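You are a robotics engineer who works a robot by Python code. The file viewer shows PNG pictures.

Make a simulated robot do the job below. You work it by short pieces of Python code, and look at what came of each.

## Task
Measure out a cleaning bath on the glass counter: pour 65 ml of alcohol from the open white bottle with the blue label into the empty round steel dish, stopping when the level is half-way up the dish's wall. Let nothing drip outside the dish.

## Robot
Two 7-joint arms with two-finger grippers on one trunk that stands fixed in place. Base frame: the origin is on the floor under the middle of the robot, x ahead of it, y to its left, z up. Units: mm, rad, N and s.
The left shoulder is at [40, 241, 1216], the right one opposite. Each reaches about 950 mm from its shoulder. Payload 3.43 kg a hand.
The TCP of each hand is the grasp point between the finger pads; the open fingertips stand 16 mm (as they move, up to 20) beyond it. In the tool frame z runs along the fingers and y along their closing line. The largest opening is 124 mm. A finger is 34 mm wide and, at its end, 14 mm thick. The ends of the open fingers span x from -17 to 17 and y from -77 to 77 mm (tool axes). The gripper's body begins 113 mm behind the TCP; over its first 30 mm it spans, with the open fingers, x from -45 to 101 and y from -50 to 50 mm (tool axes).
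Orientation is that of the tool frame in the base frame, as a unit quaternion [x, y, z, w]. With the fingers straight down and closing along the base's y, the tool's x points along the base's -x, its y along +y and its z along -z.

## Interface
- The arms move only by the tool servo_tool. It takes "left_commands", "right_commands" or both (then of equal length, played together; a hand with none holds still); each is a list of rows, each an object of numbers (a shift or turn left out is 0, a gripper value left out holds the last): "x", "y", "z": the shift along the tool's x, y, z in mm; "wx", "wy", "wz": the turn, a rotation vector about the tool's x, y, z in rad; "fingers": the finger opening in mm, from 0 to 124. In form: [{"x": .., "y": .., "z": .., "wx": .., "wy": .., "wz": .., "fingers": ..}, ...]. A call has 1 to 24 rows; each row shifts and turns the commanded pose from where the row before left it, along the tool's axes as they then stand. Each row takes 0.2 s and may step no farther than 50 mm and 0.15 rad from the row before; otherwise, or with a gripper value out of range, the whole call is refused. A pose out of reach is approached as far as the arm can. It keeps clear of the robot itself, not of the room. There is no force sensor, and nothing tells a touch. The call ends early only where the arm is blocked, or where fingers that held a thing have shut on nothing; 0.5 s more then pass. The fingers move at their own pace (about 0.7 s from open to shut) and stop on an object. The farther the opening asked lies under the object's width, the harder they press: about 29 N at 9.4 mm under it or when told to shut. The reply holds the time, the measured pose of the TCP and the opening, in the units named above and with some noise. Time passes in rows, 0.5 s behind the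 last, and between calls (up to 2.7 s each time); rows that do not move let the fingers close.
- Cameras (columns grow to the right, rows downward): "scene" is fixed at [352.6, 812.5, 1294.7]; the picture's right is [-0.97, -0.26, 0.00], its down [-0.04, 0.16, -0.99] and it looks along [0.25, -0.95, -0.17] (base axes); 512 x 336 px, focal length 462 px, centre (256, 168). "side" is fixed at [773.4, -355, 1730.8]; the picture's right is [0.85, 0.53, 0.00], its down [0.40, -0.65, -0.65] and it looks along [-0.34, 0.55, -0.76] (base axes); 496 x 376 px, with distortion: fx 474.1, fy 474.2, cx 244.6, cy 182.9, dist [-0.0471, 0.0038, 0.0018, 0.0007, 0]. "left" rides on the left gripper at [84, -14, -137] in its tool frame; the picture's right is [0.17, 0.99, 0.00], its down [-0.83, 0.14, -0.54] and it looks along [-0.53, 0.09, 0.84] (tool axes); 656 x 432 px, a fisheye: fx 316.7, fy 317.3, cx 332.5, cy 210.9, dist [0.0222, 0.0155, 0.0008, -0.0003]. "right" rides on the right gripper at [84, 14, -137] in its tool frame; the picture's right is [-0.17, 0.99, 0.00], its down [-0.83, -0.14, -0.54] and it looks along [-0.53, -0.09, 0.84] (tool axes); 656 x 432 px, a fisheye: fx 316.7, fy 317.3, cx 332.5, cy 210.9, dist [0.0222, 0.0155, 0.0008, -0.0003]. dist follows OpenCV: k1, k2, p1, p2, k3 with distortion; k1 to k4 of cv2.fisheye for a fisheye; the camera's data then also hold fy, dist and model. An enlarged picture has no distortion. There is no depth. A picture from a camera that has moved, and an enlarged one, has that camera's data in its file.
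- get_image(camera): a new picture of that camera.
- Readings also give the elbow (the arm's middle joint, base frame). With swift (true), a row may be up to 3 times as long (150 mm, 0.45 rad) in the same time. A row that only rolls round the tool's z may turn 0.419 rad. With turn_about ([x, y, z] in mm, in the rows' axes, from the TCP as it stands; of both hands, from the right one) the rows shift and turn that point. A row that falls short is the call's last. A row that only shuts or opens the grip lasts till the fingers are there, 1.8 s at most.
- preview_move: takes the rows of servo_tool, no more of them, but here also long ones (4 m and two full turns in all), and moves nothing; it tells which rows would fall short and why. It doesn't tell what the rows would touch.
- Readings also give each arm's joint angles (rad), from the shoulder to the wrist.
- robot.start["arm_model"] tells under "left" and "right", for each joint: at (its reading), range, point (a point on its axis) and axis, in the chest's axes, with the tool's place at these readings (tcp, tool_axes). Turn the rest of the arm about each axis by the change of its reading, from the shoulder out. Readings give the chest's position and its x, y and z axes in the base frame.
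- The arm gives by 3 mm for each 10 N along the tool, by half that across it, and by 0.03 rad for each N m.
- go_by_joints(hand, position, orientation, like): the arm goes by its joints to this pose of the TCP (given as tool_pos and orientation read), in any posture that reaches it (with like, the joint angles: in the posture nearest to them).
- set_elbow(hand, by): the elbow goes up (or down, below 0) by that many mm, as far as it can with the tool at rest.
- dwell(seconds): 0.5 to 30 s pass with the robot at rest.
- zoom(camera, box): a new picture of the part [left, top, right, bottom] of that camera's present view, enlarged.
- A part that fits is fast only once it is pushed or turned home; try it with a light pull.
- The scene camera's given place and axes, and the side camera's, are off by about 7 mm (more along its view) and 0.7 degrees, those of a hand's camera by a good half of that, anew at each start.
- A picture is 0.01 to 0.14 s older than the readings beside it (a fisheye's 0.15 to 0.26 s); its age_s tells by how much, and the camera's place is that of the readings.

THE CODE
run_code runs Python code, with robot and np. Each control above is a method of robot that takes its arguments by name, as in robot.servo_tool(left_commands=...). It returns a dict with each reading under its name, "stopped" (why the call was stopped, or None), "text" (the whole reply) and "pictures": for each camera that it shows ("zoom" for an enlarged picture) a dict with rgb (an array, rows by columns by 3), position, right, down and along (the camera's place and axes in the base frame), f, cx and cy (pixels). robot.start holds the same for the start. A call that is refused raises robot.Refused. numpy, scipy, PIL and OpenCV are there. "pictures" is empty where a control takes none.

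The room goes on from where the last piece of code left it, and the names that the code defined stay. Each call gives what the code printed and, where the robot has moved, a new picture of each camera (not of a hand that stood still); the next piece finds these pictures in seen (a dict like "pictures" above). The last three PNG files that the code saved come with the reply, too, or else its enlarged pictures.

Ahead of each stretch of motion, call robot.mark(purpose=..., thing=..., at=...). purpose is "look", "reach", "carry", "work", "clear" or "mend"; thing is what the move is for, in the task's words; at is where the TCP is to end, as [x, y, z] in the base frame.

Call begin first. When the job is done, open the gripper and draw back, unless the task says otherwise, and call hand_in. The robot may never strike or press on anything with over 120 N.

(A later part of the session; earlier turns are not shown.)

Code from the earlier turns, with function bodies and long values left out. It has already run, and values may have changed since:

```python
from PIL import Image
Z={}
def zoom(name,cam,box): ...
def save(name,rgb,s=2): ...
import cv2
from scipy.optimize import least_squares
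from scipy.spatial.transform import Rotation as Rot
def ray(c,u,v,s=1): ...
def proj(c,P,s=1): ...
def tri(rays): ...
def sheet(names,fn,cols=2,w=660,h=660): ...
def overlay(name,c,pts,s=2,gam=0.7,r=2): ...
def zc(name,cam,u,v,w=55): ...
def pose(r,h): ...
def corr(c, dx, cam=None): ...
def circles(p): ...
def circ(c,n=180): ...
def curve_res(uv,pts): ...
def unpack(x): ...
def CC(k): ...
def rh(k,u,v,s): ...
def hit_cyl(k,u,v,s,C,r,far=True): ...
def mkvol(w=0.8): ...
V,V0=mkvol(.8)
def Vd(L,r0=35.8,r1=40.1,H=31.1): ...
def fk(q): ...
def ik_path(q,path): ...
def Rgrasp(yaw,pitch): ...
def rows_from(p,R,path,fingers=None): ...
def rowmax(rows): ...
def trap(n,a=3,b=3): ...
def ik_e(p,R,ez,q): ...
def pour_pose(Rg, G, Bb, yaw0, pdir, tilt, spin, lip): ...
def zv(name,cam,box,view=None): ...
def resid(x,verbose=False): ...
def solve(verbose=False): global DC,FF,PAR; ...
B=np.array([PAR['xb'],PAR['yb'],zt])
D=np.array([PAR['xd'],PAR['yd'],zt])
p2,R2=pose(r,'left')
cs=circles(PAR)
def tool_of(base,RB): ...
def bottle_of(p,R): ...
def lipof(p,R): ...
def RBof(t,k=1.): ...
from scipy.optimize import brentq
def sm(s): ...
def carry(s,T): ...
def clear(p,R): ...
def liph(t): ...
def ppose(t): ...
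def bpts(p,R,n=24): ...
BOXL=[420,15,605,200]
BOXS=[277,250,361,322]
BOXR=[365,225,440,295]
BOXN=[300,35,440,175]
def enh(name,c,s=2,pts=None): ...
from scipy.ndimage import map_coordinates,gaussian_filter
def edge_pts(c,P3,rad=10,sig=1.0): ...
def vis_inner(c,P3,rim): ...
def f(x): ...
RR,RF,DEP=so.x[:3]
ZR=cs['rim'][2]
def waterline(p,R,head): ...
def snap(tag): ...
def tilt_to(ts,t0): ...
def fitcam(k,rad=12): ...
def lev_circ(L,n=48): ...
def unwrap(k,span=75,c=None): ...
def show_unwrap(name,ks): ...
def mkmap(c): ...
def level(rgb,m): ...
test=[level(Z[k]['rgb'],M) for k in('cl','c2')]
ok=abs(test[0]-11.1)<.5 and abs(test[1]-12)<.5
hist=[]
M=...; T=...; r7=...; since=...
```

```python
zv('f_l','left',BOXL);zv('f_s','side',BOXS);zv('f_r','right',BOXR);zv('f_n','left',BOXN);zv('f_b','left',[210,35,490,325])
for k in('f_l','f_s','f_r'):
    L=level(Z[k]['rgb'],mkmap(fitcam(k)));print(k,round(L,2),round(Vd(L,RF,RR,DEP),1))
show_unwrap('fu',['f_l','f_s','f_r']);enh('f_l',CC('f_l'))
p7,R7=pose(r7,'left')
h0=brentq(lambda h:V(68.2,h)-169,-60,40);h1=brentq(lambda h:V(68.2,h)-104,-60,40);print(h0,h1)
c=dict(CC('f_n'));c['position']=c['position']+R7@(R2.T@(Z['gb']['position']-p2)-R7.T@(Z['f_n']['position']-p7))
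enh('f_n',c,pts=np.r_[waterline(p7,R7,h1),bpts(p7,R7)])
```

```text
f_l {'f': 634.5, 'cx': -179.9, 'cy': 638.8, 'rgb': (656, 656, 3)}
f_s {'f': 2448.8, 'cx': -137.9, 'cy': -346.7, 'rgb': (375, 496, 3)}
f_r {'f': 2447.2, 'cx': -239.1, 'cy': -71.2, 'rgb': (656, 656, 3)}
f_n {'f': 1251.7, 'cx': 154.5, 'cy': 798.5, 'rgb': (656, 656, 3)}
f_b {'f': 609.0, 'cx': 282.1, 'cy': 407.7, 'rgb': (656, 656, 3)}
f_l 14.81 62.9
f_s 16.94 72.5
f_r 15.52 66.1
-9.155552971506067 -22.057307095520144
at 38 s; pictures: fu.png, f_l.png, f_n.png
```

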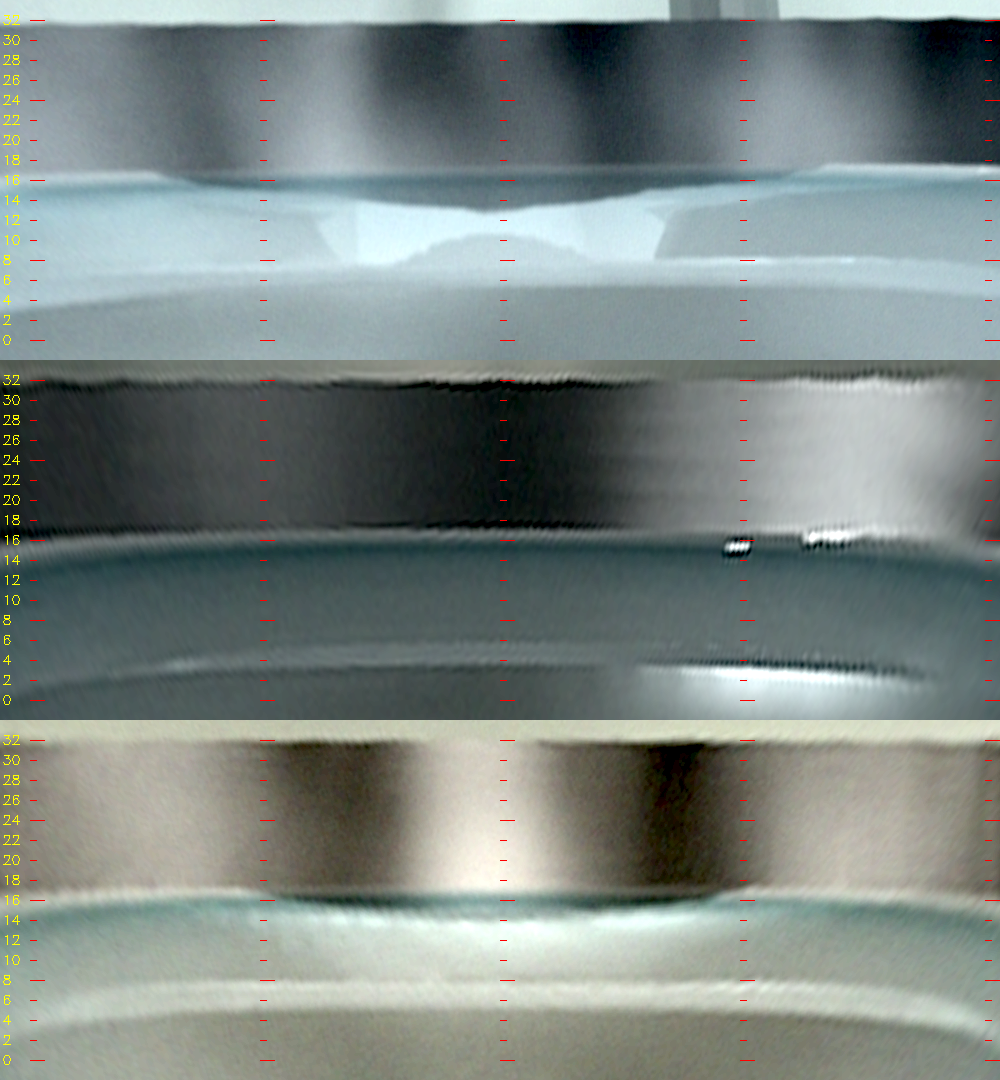

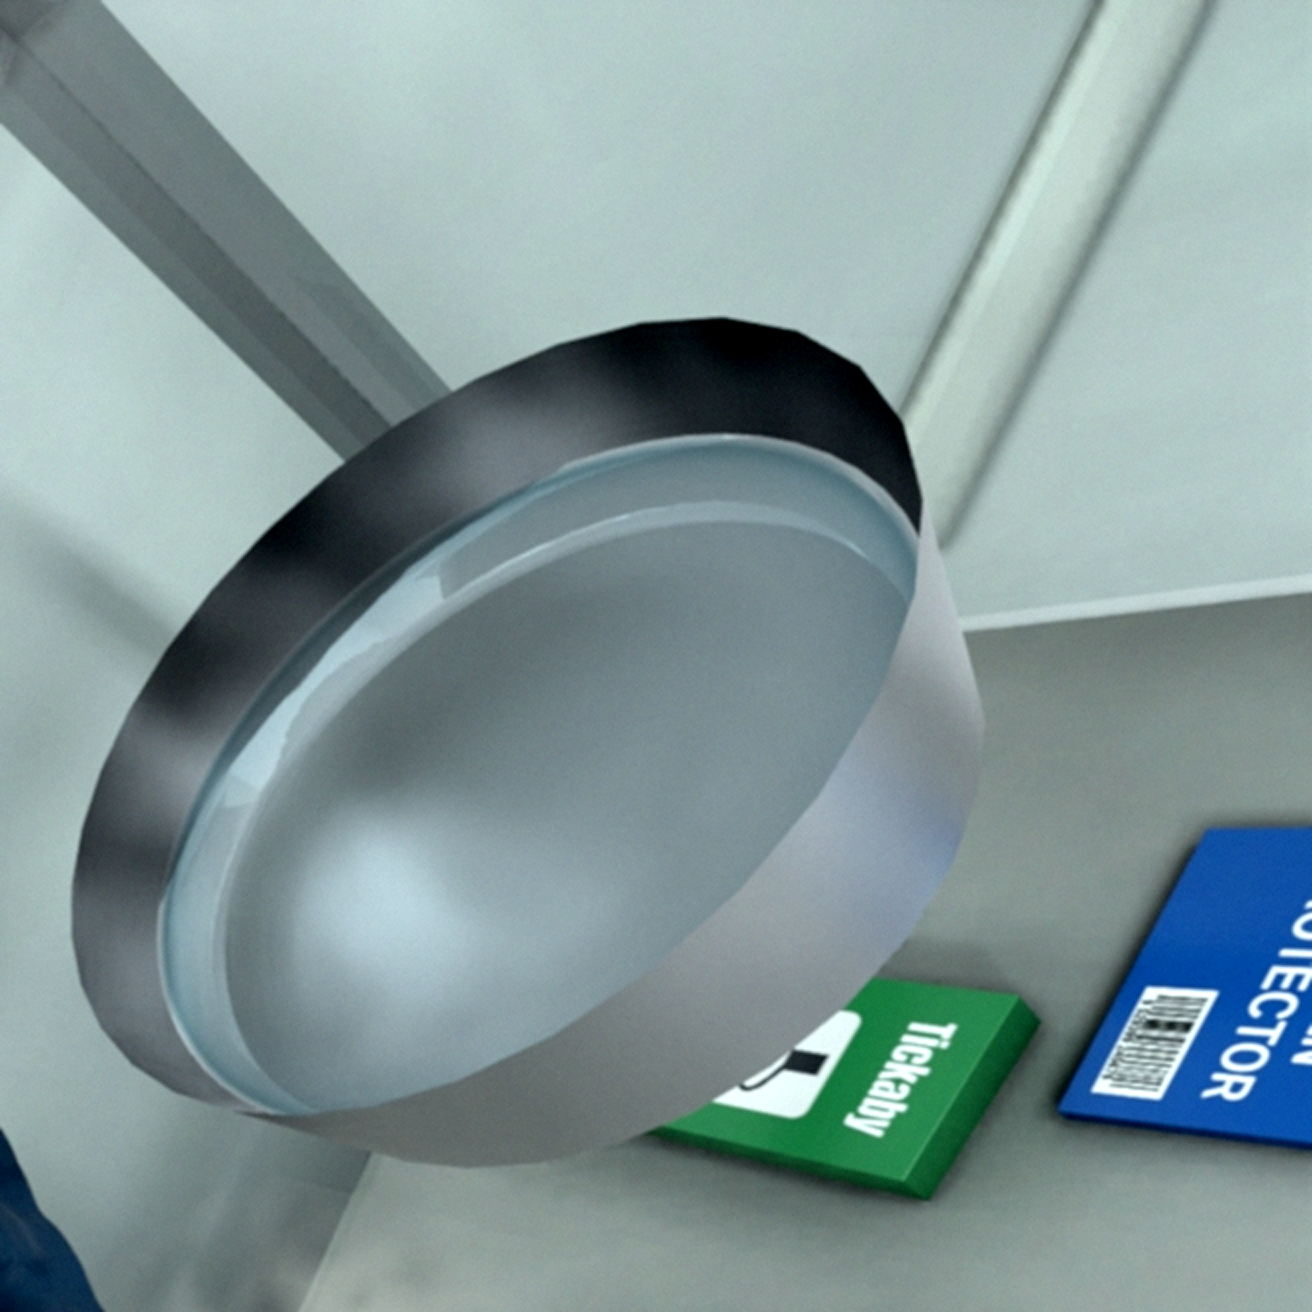

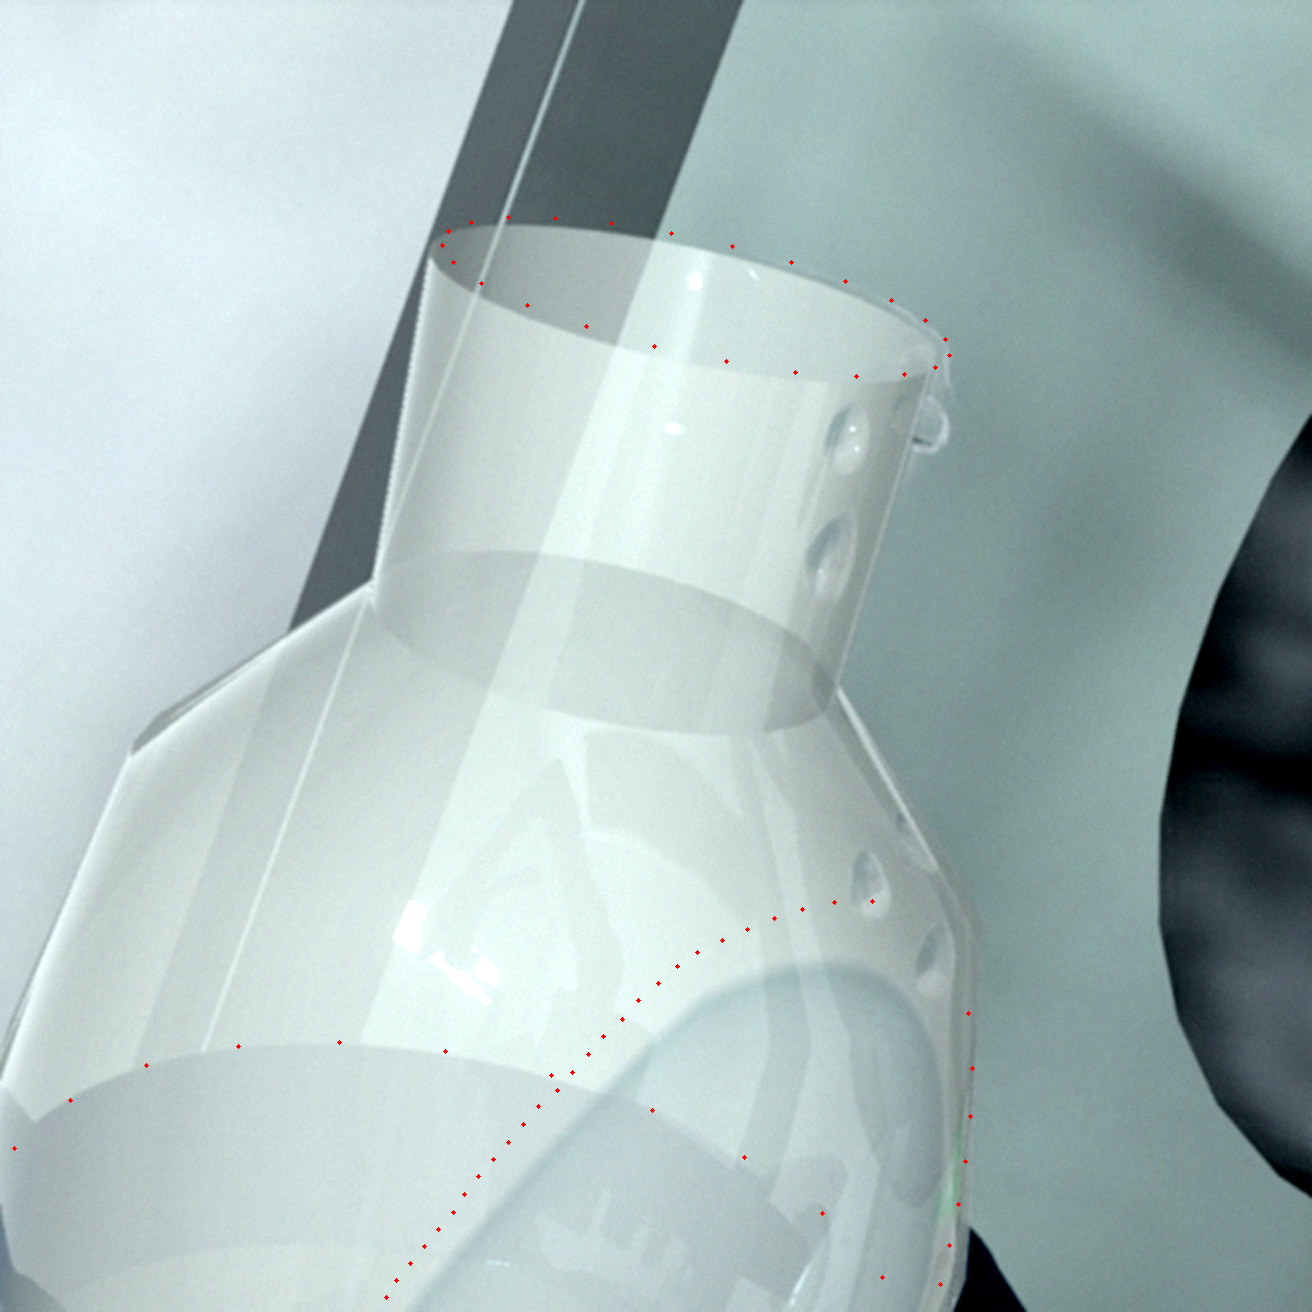

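```python
ss=1-trap(18,3,4)
path=[carry(s,68) for s in ss];path[-1]=(path[-1][0]-[0,0,0.7],path[-1][1])
R7m=Rot.from_matrix(np.stack([R7,ppose(68)[1]])).mean().as_matrix()
rows=rows_from(p7,R7m,path);print(rowmax(rows),p7,ppose(68)[0])
robot.mark(purpose='carry',thing='white bottle with the blue label',at=[float(v) for v in path[-1][0]])
r=robot.servo_tool(left_commands=rows);print(r['text'])
r8=r;p8,R8=pose(r,'left');b,RB=bottle_of(p8,R8);print(b-B,RB[:,2])
pts=np.concatenate([circ(cs[k],24) for k in cs])
zv('ks','scene',[45,215,195,320]);overlay('ks',CC('ks'),pts)
zv('kd','side',[270,195,440,325]);overlay('kd',CC('kd'),pts)
```

```text
(np.float64(8.412014669336047), np.float64(0.10260933863426895)) [ 695.1  138.  1018.3] [ 693.509  138.659 1019.572]
clock: 42.1
left_tool_pos: [738.1, 204.4, 1016.7]
left_orientation: [0.74, -0.099, 0.659, 0.088]
left_finger_gap: 48.8
left_joint angles: [1.262, 0.88, -1.628, 1.756, -0.197, -0.754, -1.114]
left_elbow: [286.6, 504.6, 1135.7]
right_tool_pos: [326.9, -95.0, 1316.7]
right_orientation: [-0.092, 0.996, 0.001, 0.0]
right_finger_gap: 123.9
right_joint angles: [2.353, 0.545, -1.449, 1.841, -1.62, 2.337, -2.73]
right_elbow: [271.5, -403.1, 1450.2]
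left joints allow a turn about the tool's z of: [2.618, -5.76]
chest position: [-0.2, -0.8, 1214.8]
chest axes: [[1.0, 0.0, -0.0001], [0.0, 1.0, 0.0], [0.0001, 0.0, 1.0]]
[-0.396  0.799  0.173] [-0.005  0.     1.   ]
ks {'f': 1477.0, 'cx': 691.2, 'cy': -150.4, 'rgb': (336, 512, 3)}
kd {'f': 1354.8, 'cx': -70.5, 'cy': -34.5, 'rgb': (375, 496, 3)}
at 42 s; pictures: scene, left, side, ks.png, kd.png
```

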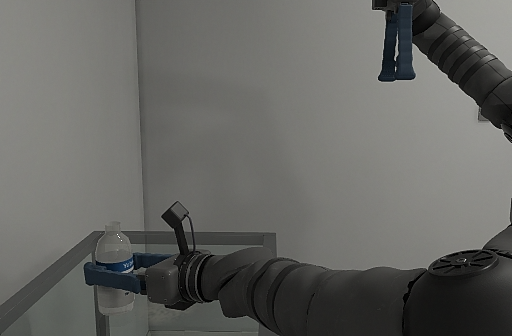

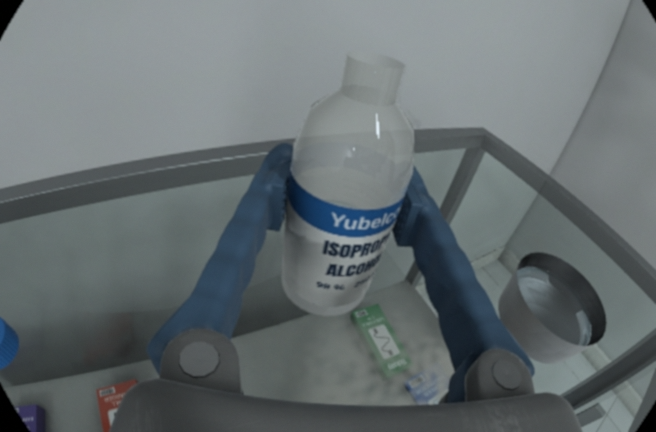

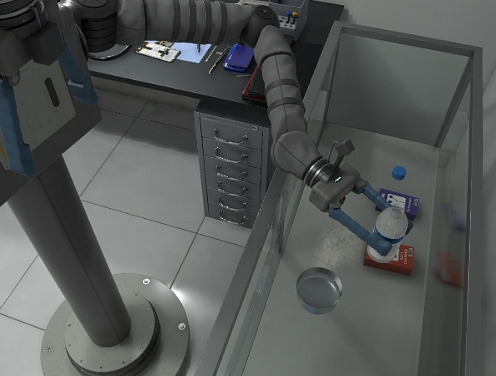

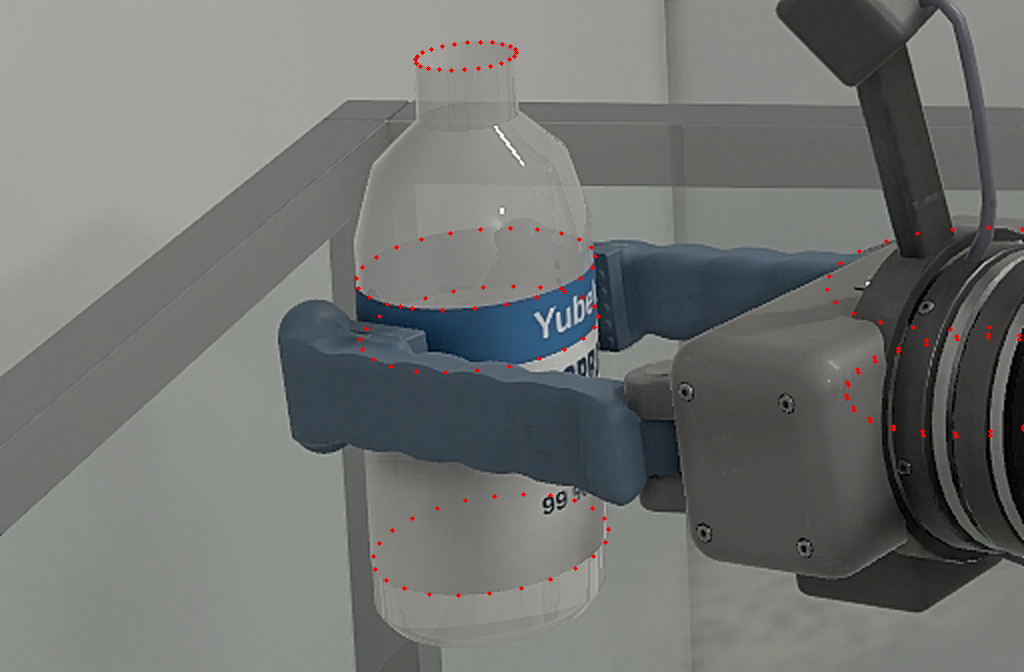

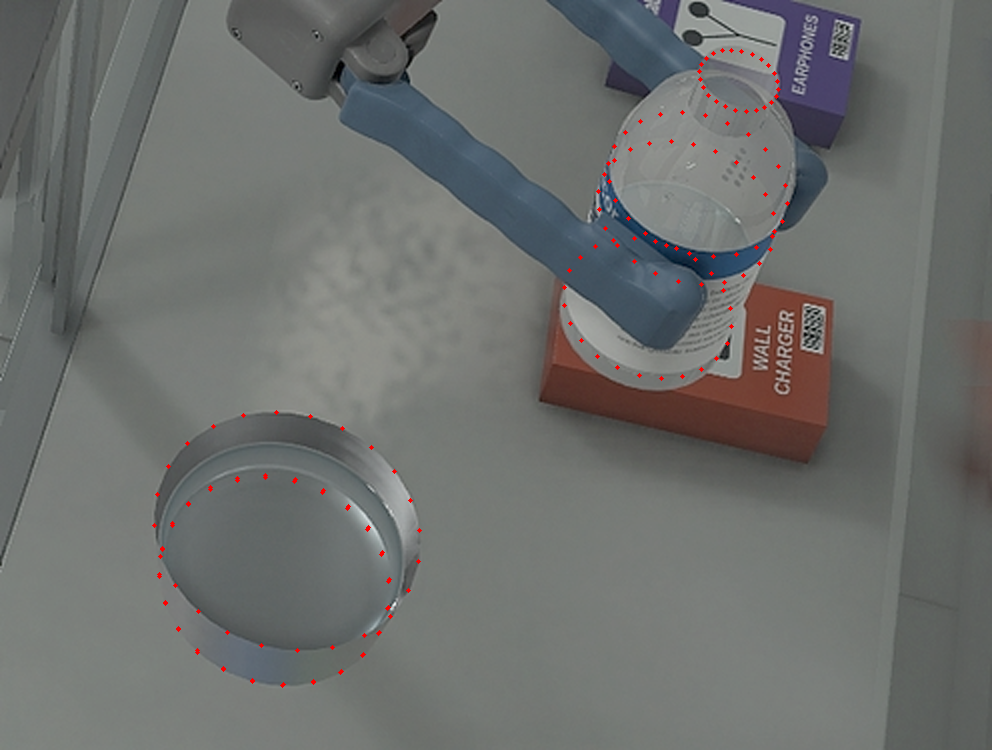

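```python
end=p8-R8[:,2]*140+[0,0,60]
path=[(p8-R8[:,2]*140*s+np.array([0,0,60])*s*s,R8) for s in trap(7,2,2)]
rows=[{'fingers':90.}]+rows_from(p8,R8,path,[105,124]+[None]*5)
print(robot.preview_move(left_commands=rows)['text'])
robot.mark(purpose='clear',thing='white bottle with the blue label',at=[float(v) for v in end])
r=robot.servo_tool(left_commands=rows);print(r['text'])
```

```text
every row is in reach
clock: 45.0
left_tool_pos: [604.5, 238.8, 1094.2]
left_orientation: [0.74, -0.099, 0.659, 0.088]
left_finger_gap: 123.7
left_joint angles: [1.354, 1.236, -1.635, 2.286, 0.026, -0.932, -1.222]
left_elbow: [184.7, 577.2, 1179.7]
right_tool_pos: [326.8, -95.0, 1316.8]
right_orientation: [-0.092, 0.996, 0.001, 0.0]
right_finger_gap: 123.9
right_joint angles: [2.353, 0.545, -1.449, 1.841, -1.62, 2.337, -2.73]
right_elbow: [271.5, -403.1, 1450.2]
left joints allow a turn about the tool's z of: [2.269, -6.109]
chest position: [-0.3, -0.8, 1214.8]
chest axes: [[1.0, 0.0, 0.0], [0.0, 1.0, 0.0], [0.0, 0.0, 1.0]]
at 45 s; pictures: scene, left, side
```

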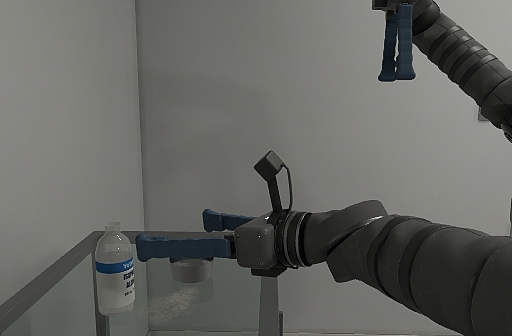

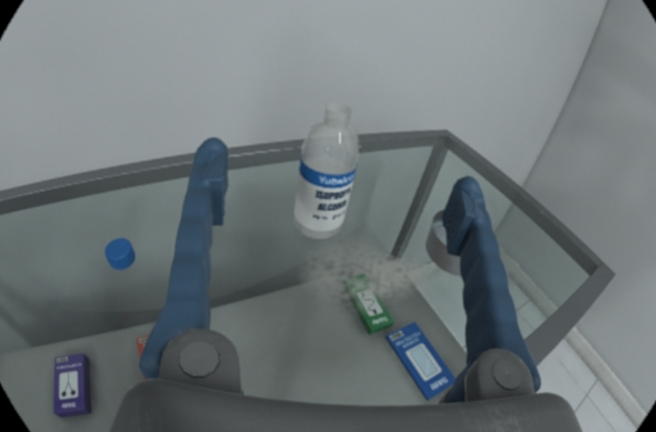

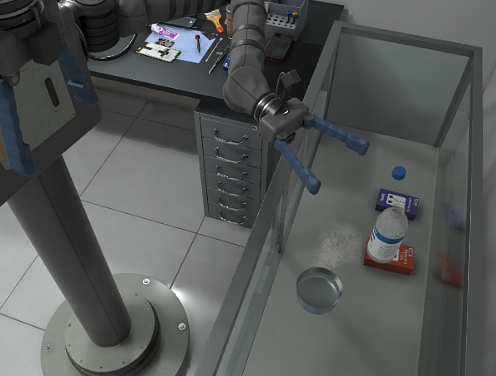

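```python
zv('zb','side',[340,197,436,270]);enh('zb',CC('zb'))
zv('zd','side',[265,215,415,335]);enh('zd',CC('zd'))
zv('zr','right',[365,215,460,300]);enh('zr',CC('zr'))
```

```text
zb {'f': 2416.3, 'cx': -487.1, 'cy': -71.6, 'rgb': (375, 496, 3)}
zd {'f': 1466.9, 'cx': -49.6, 'cy': -99.3, 'rgb': (375, 496, 3)}
zr {'f': 1973.5, 'cx': -203.0, 'cy': 15.7, 'rgb': (656, 656, 3)}
at 45 s; pictures: zb.png, zd.png, zr.png
```

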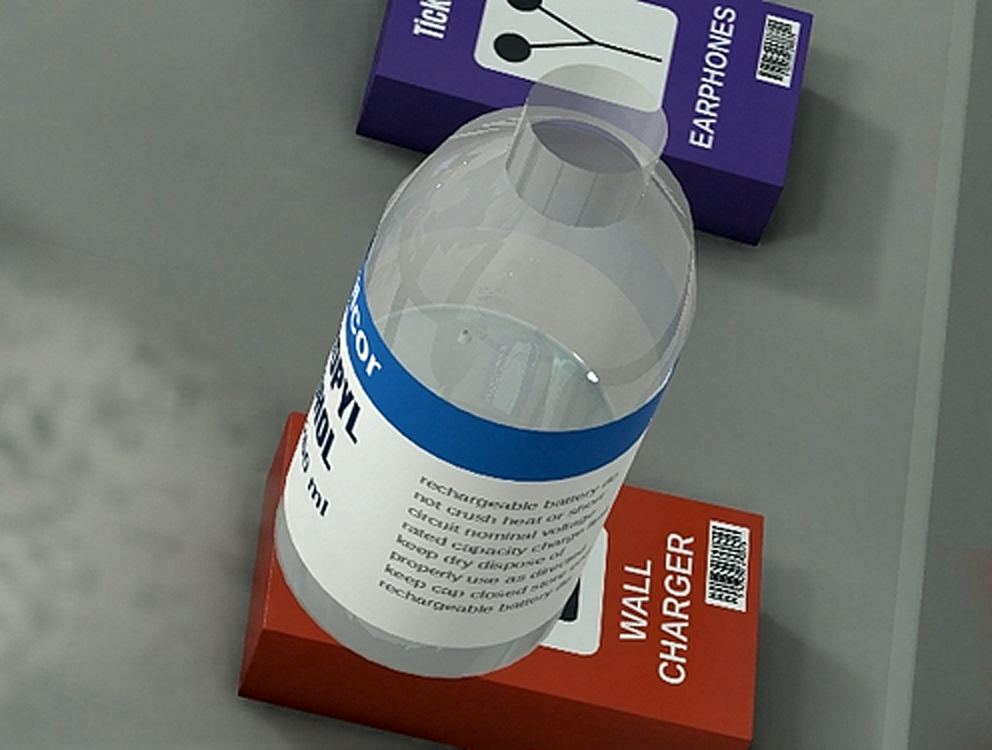

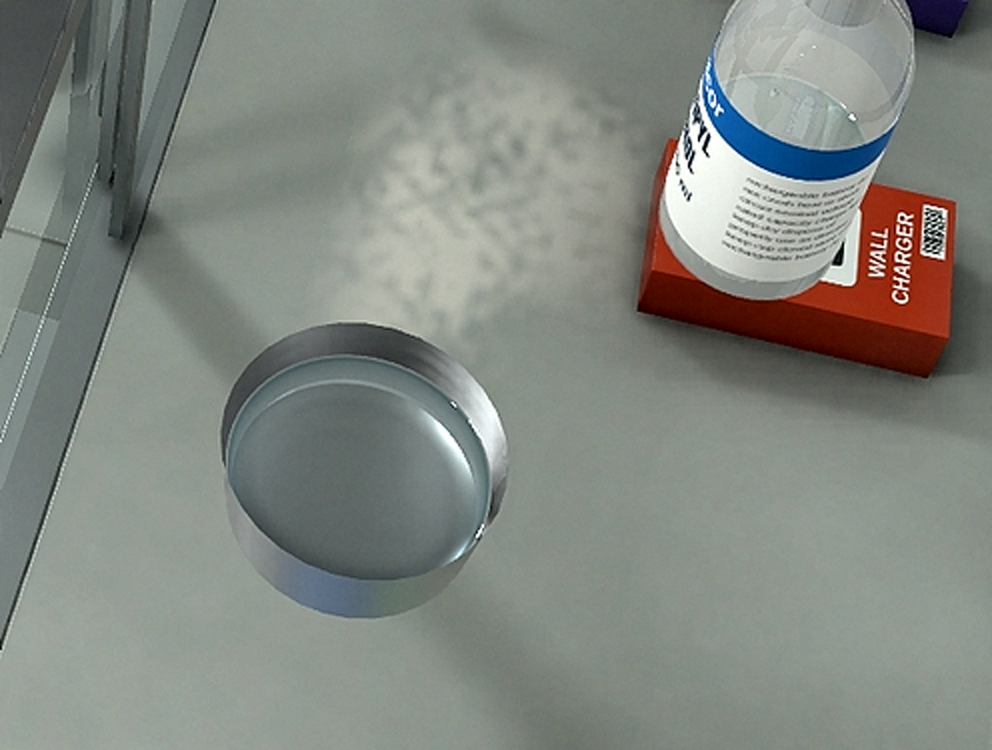

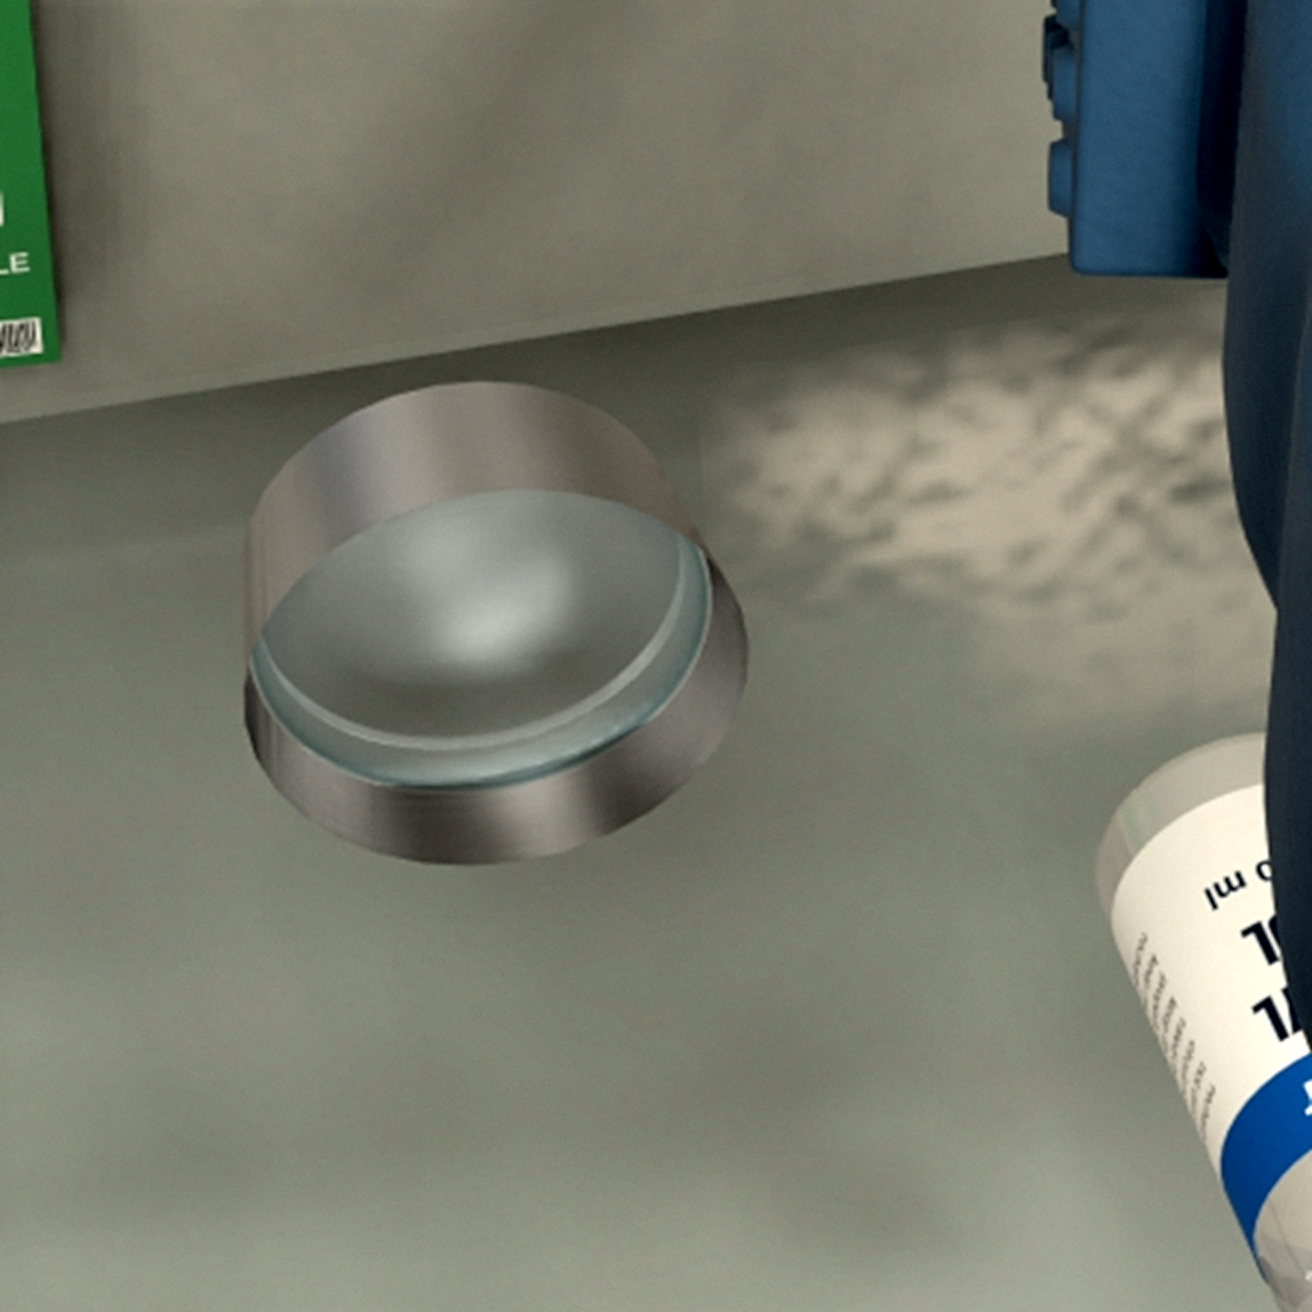

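```python
a=np.mean([hit_cyl('db',u,v,2,B,26.2) for u,v in[(490,197),(620,248)]])
b_=np.mean([hit_cyl('zb',u-1,v+4,2,B,26.2) for u,v in[(455,305),(530,321),(580,355)]])
print(a,b_,[round((a-b_)*np.pi*r*r/1000,1) for r in(25.7,26.2,26.7)])
```

```text
80.20314734415808 46.923225249030416 [np.float64(69.1), np.float64(71.8), np.float64(74.5)]
at 45 s; pictures: none, as the robot has not moved
```

Request:
hand_in()

```text
Handed in.
```

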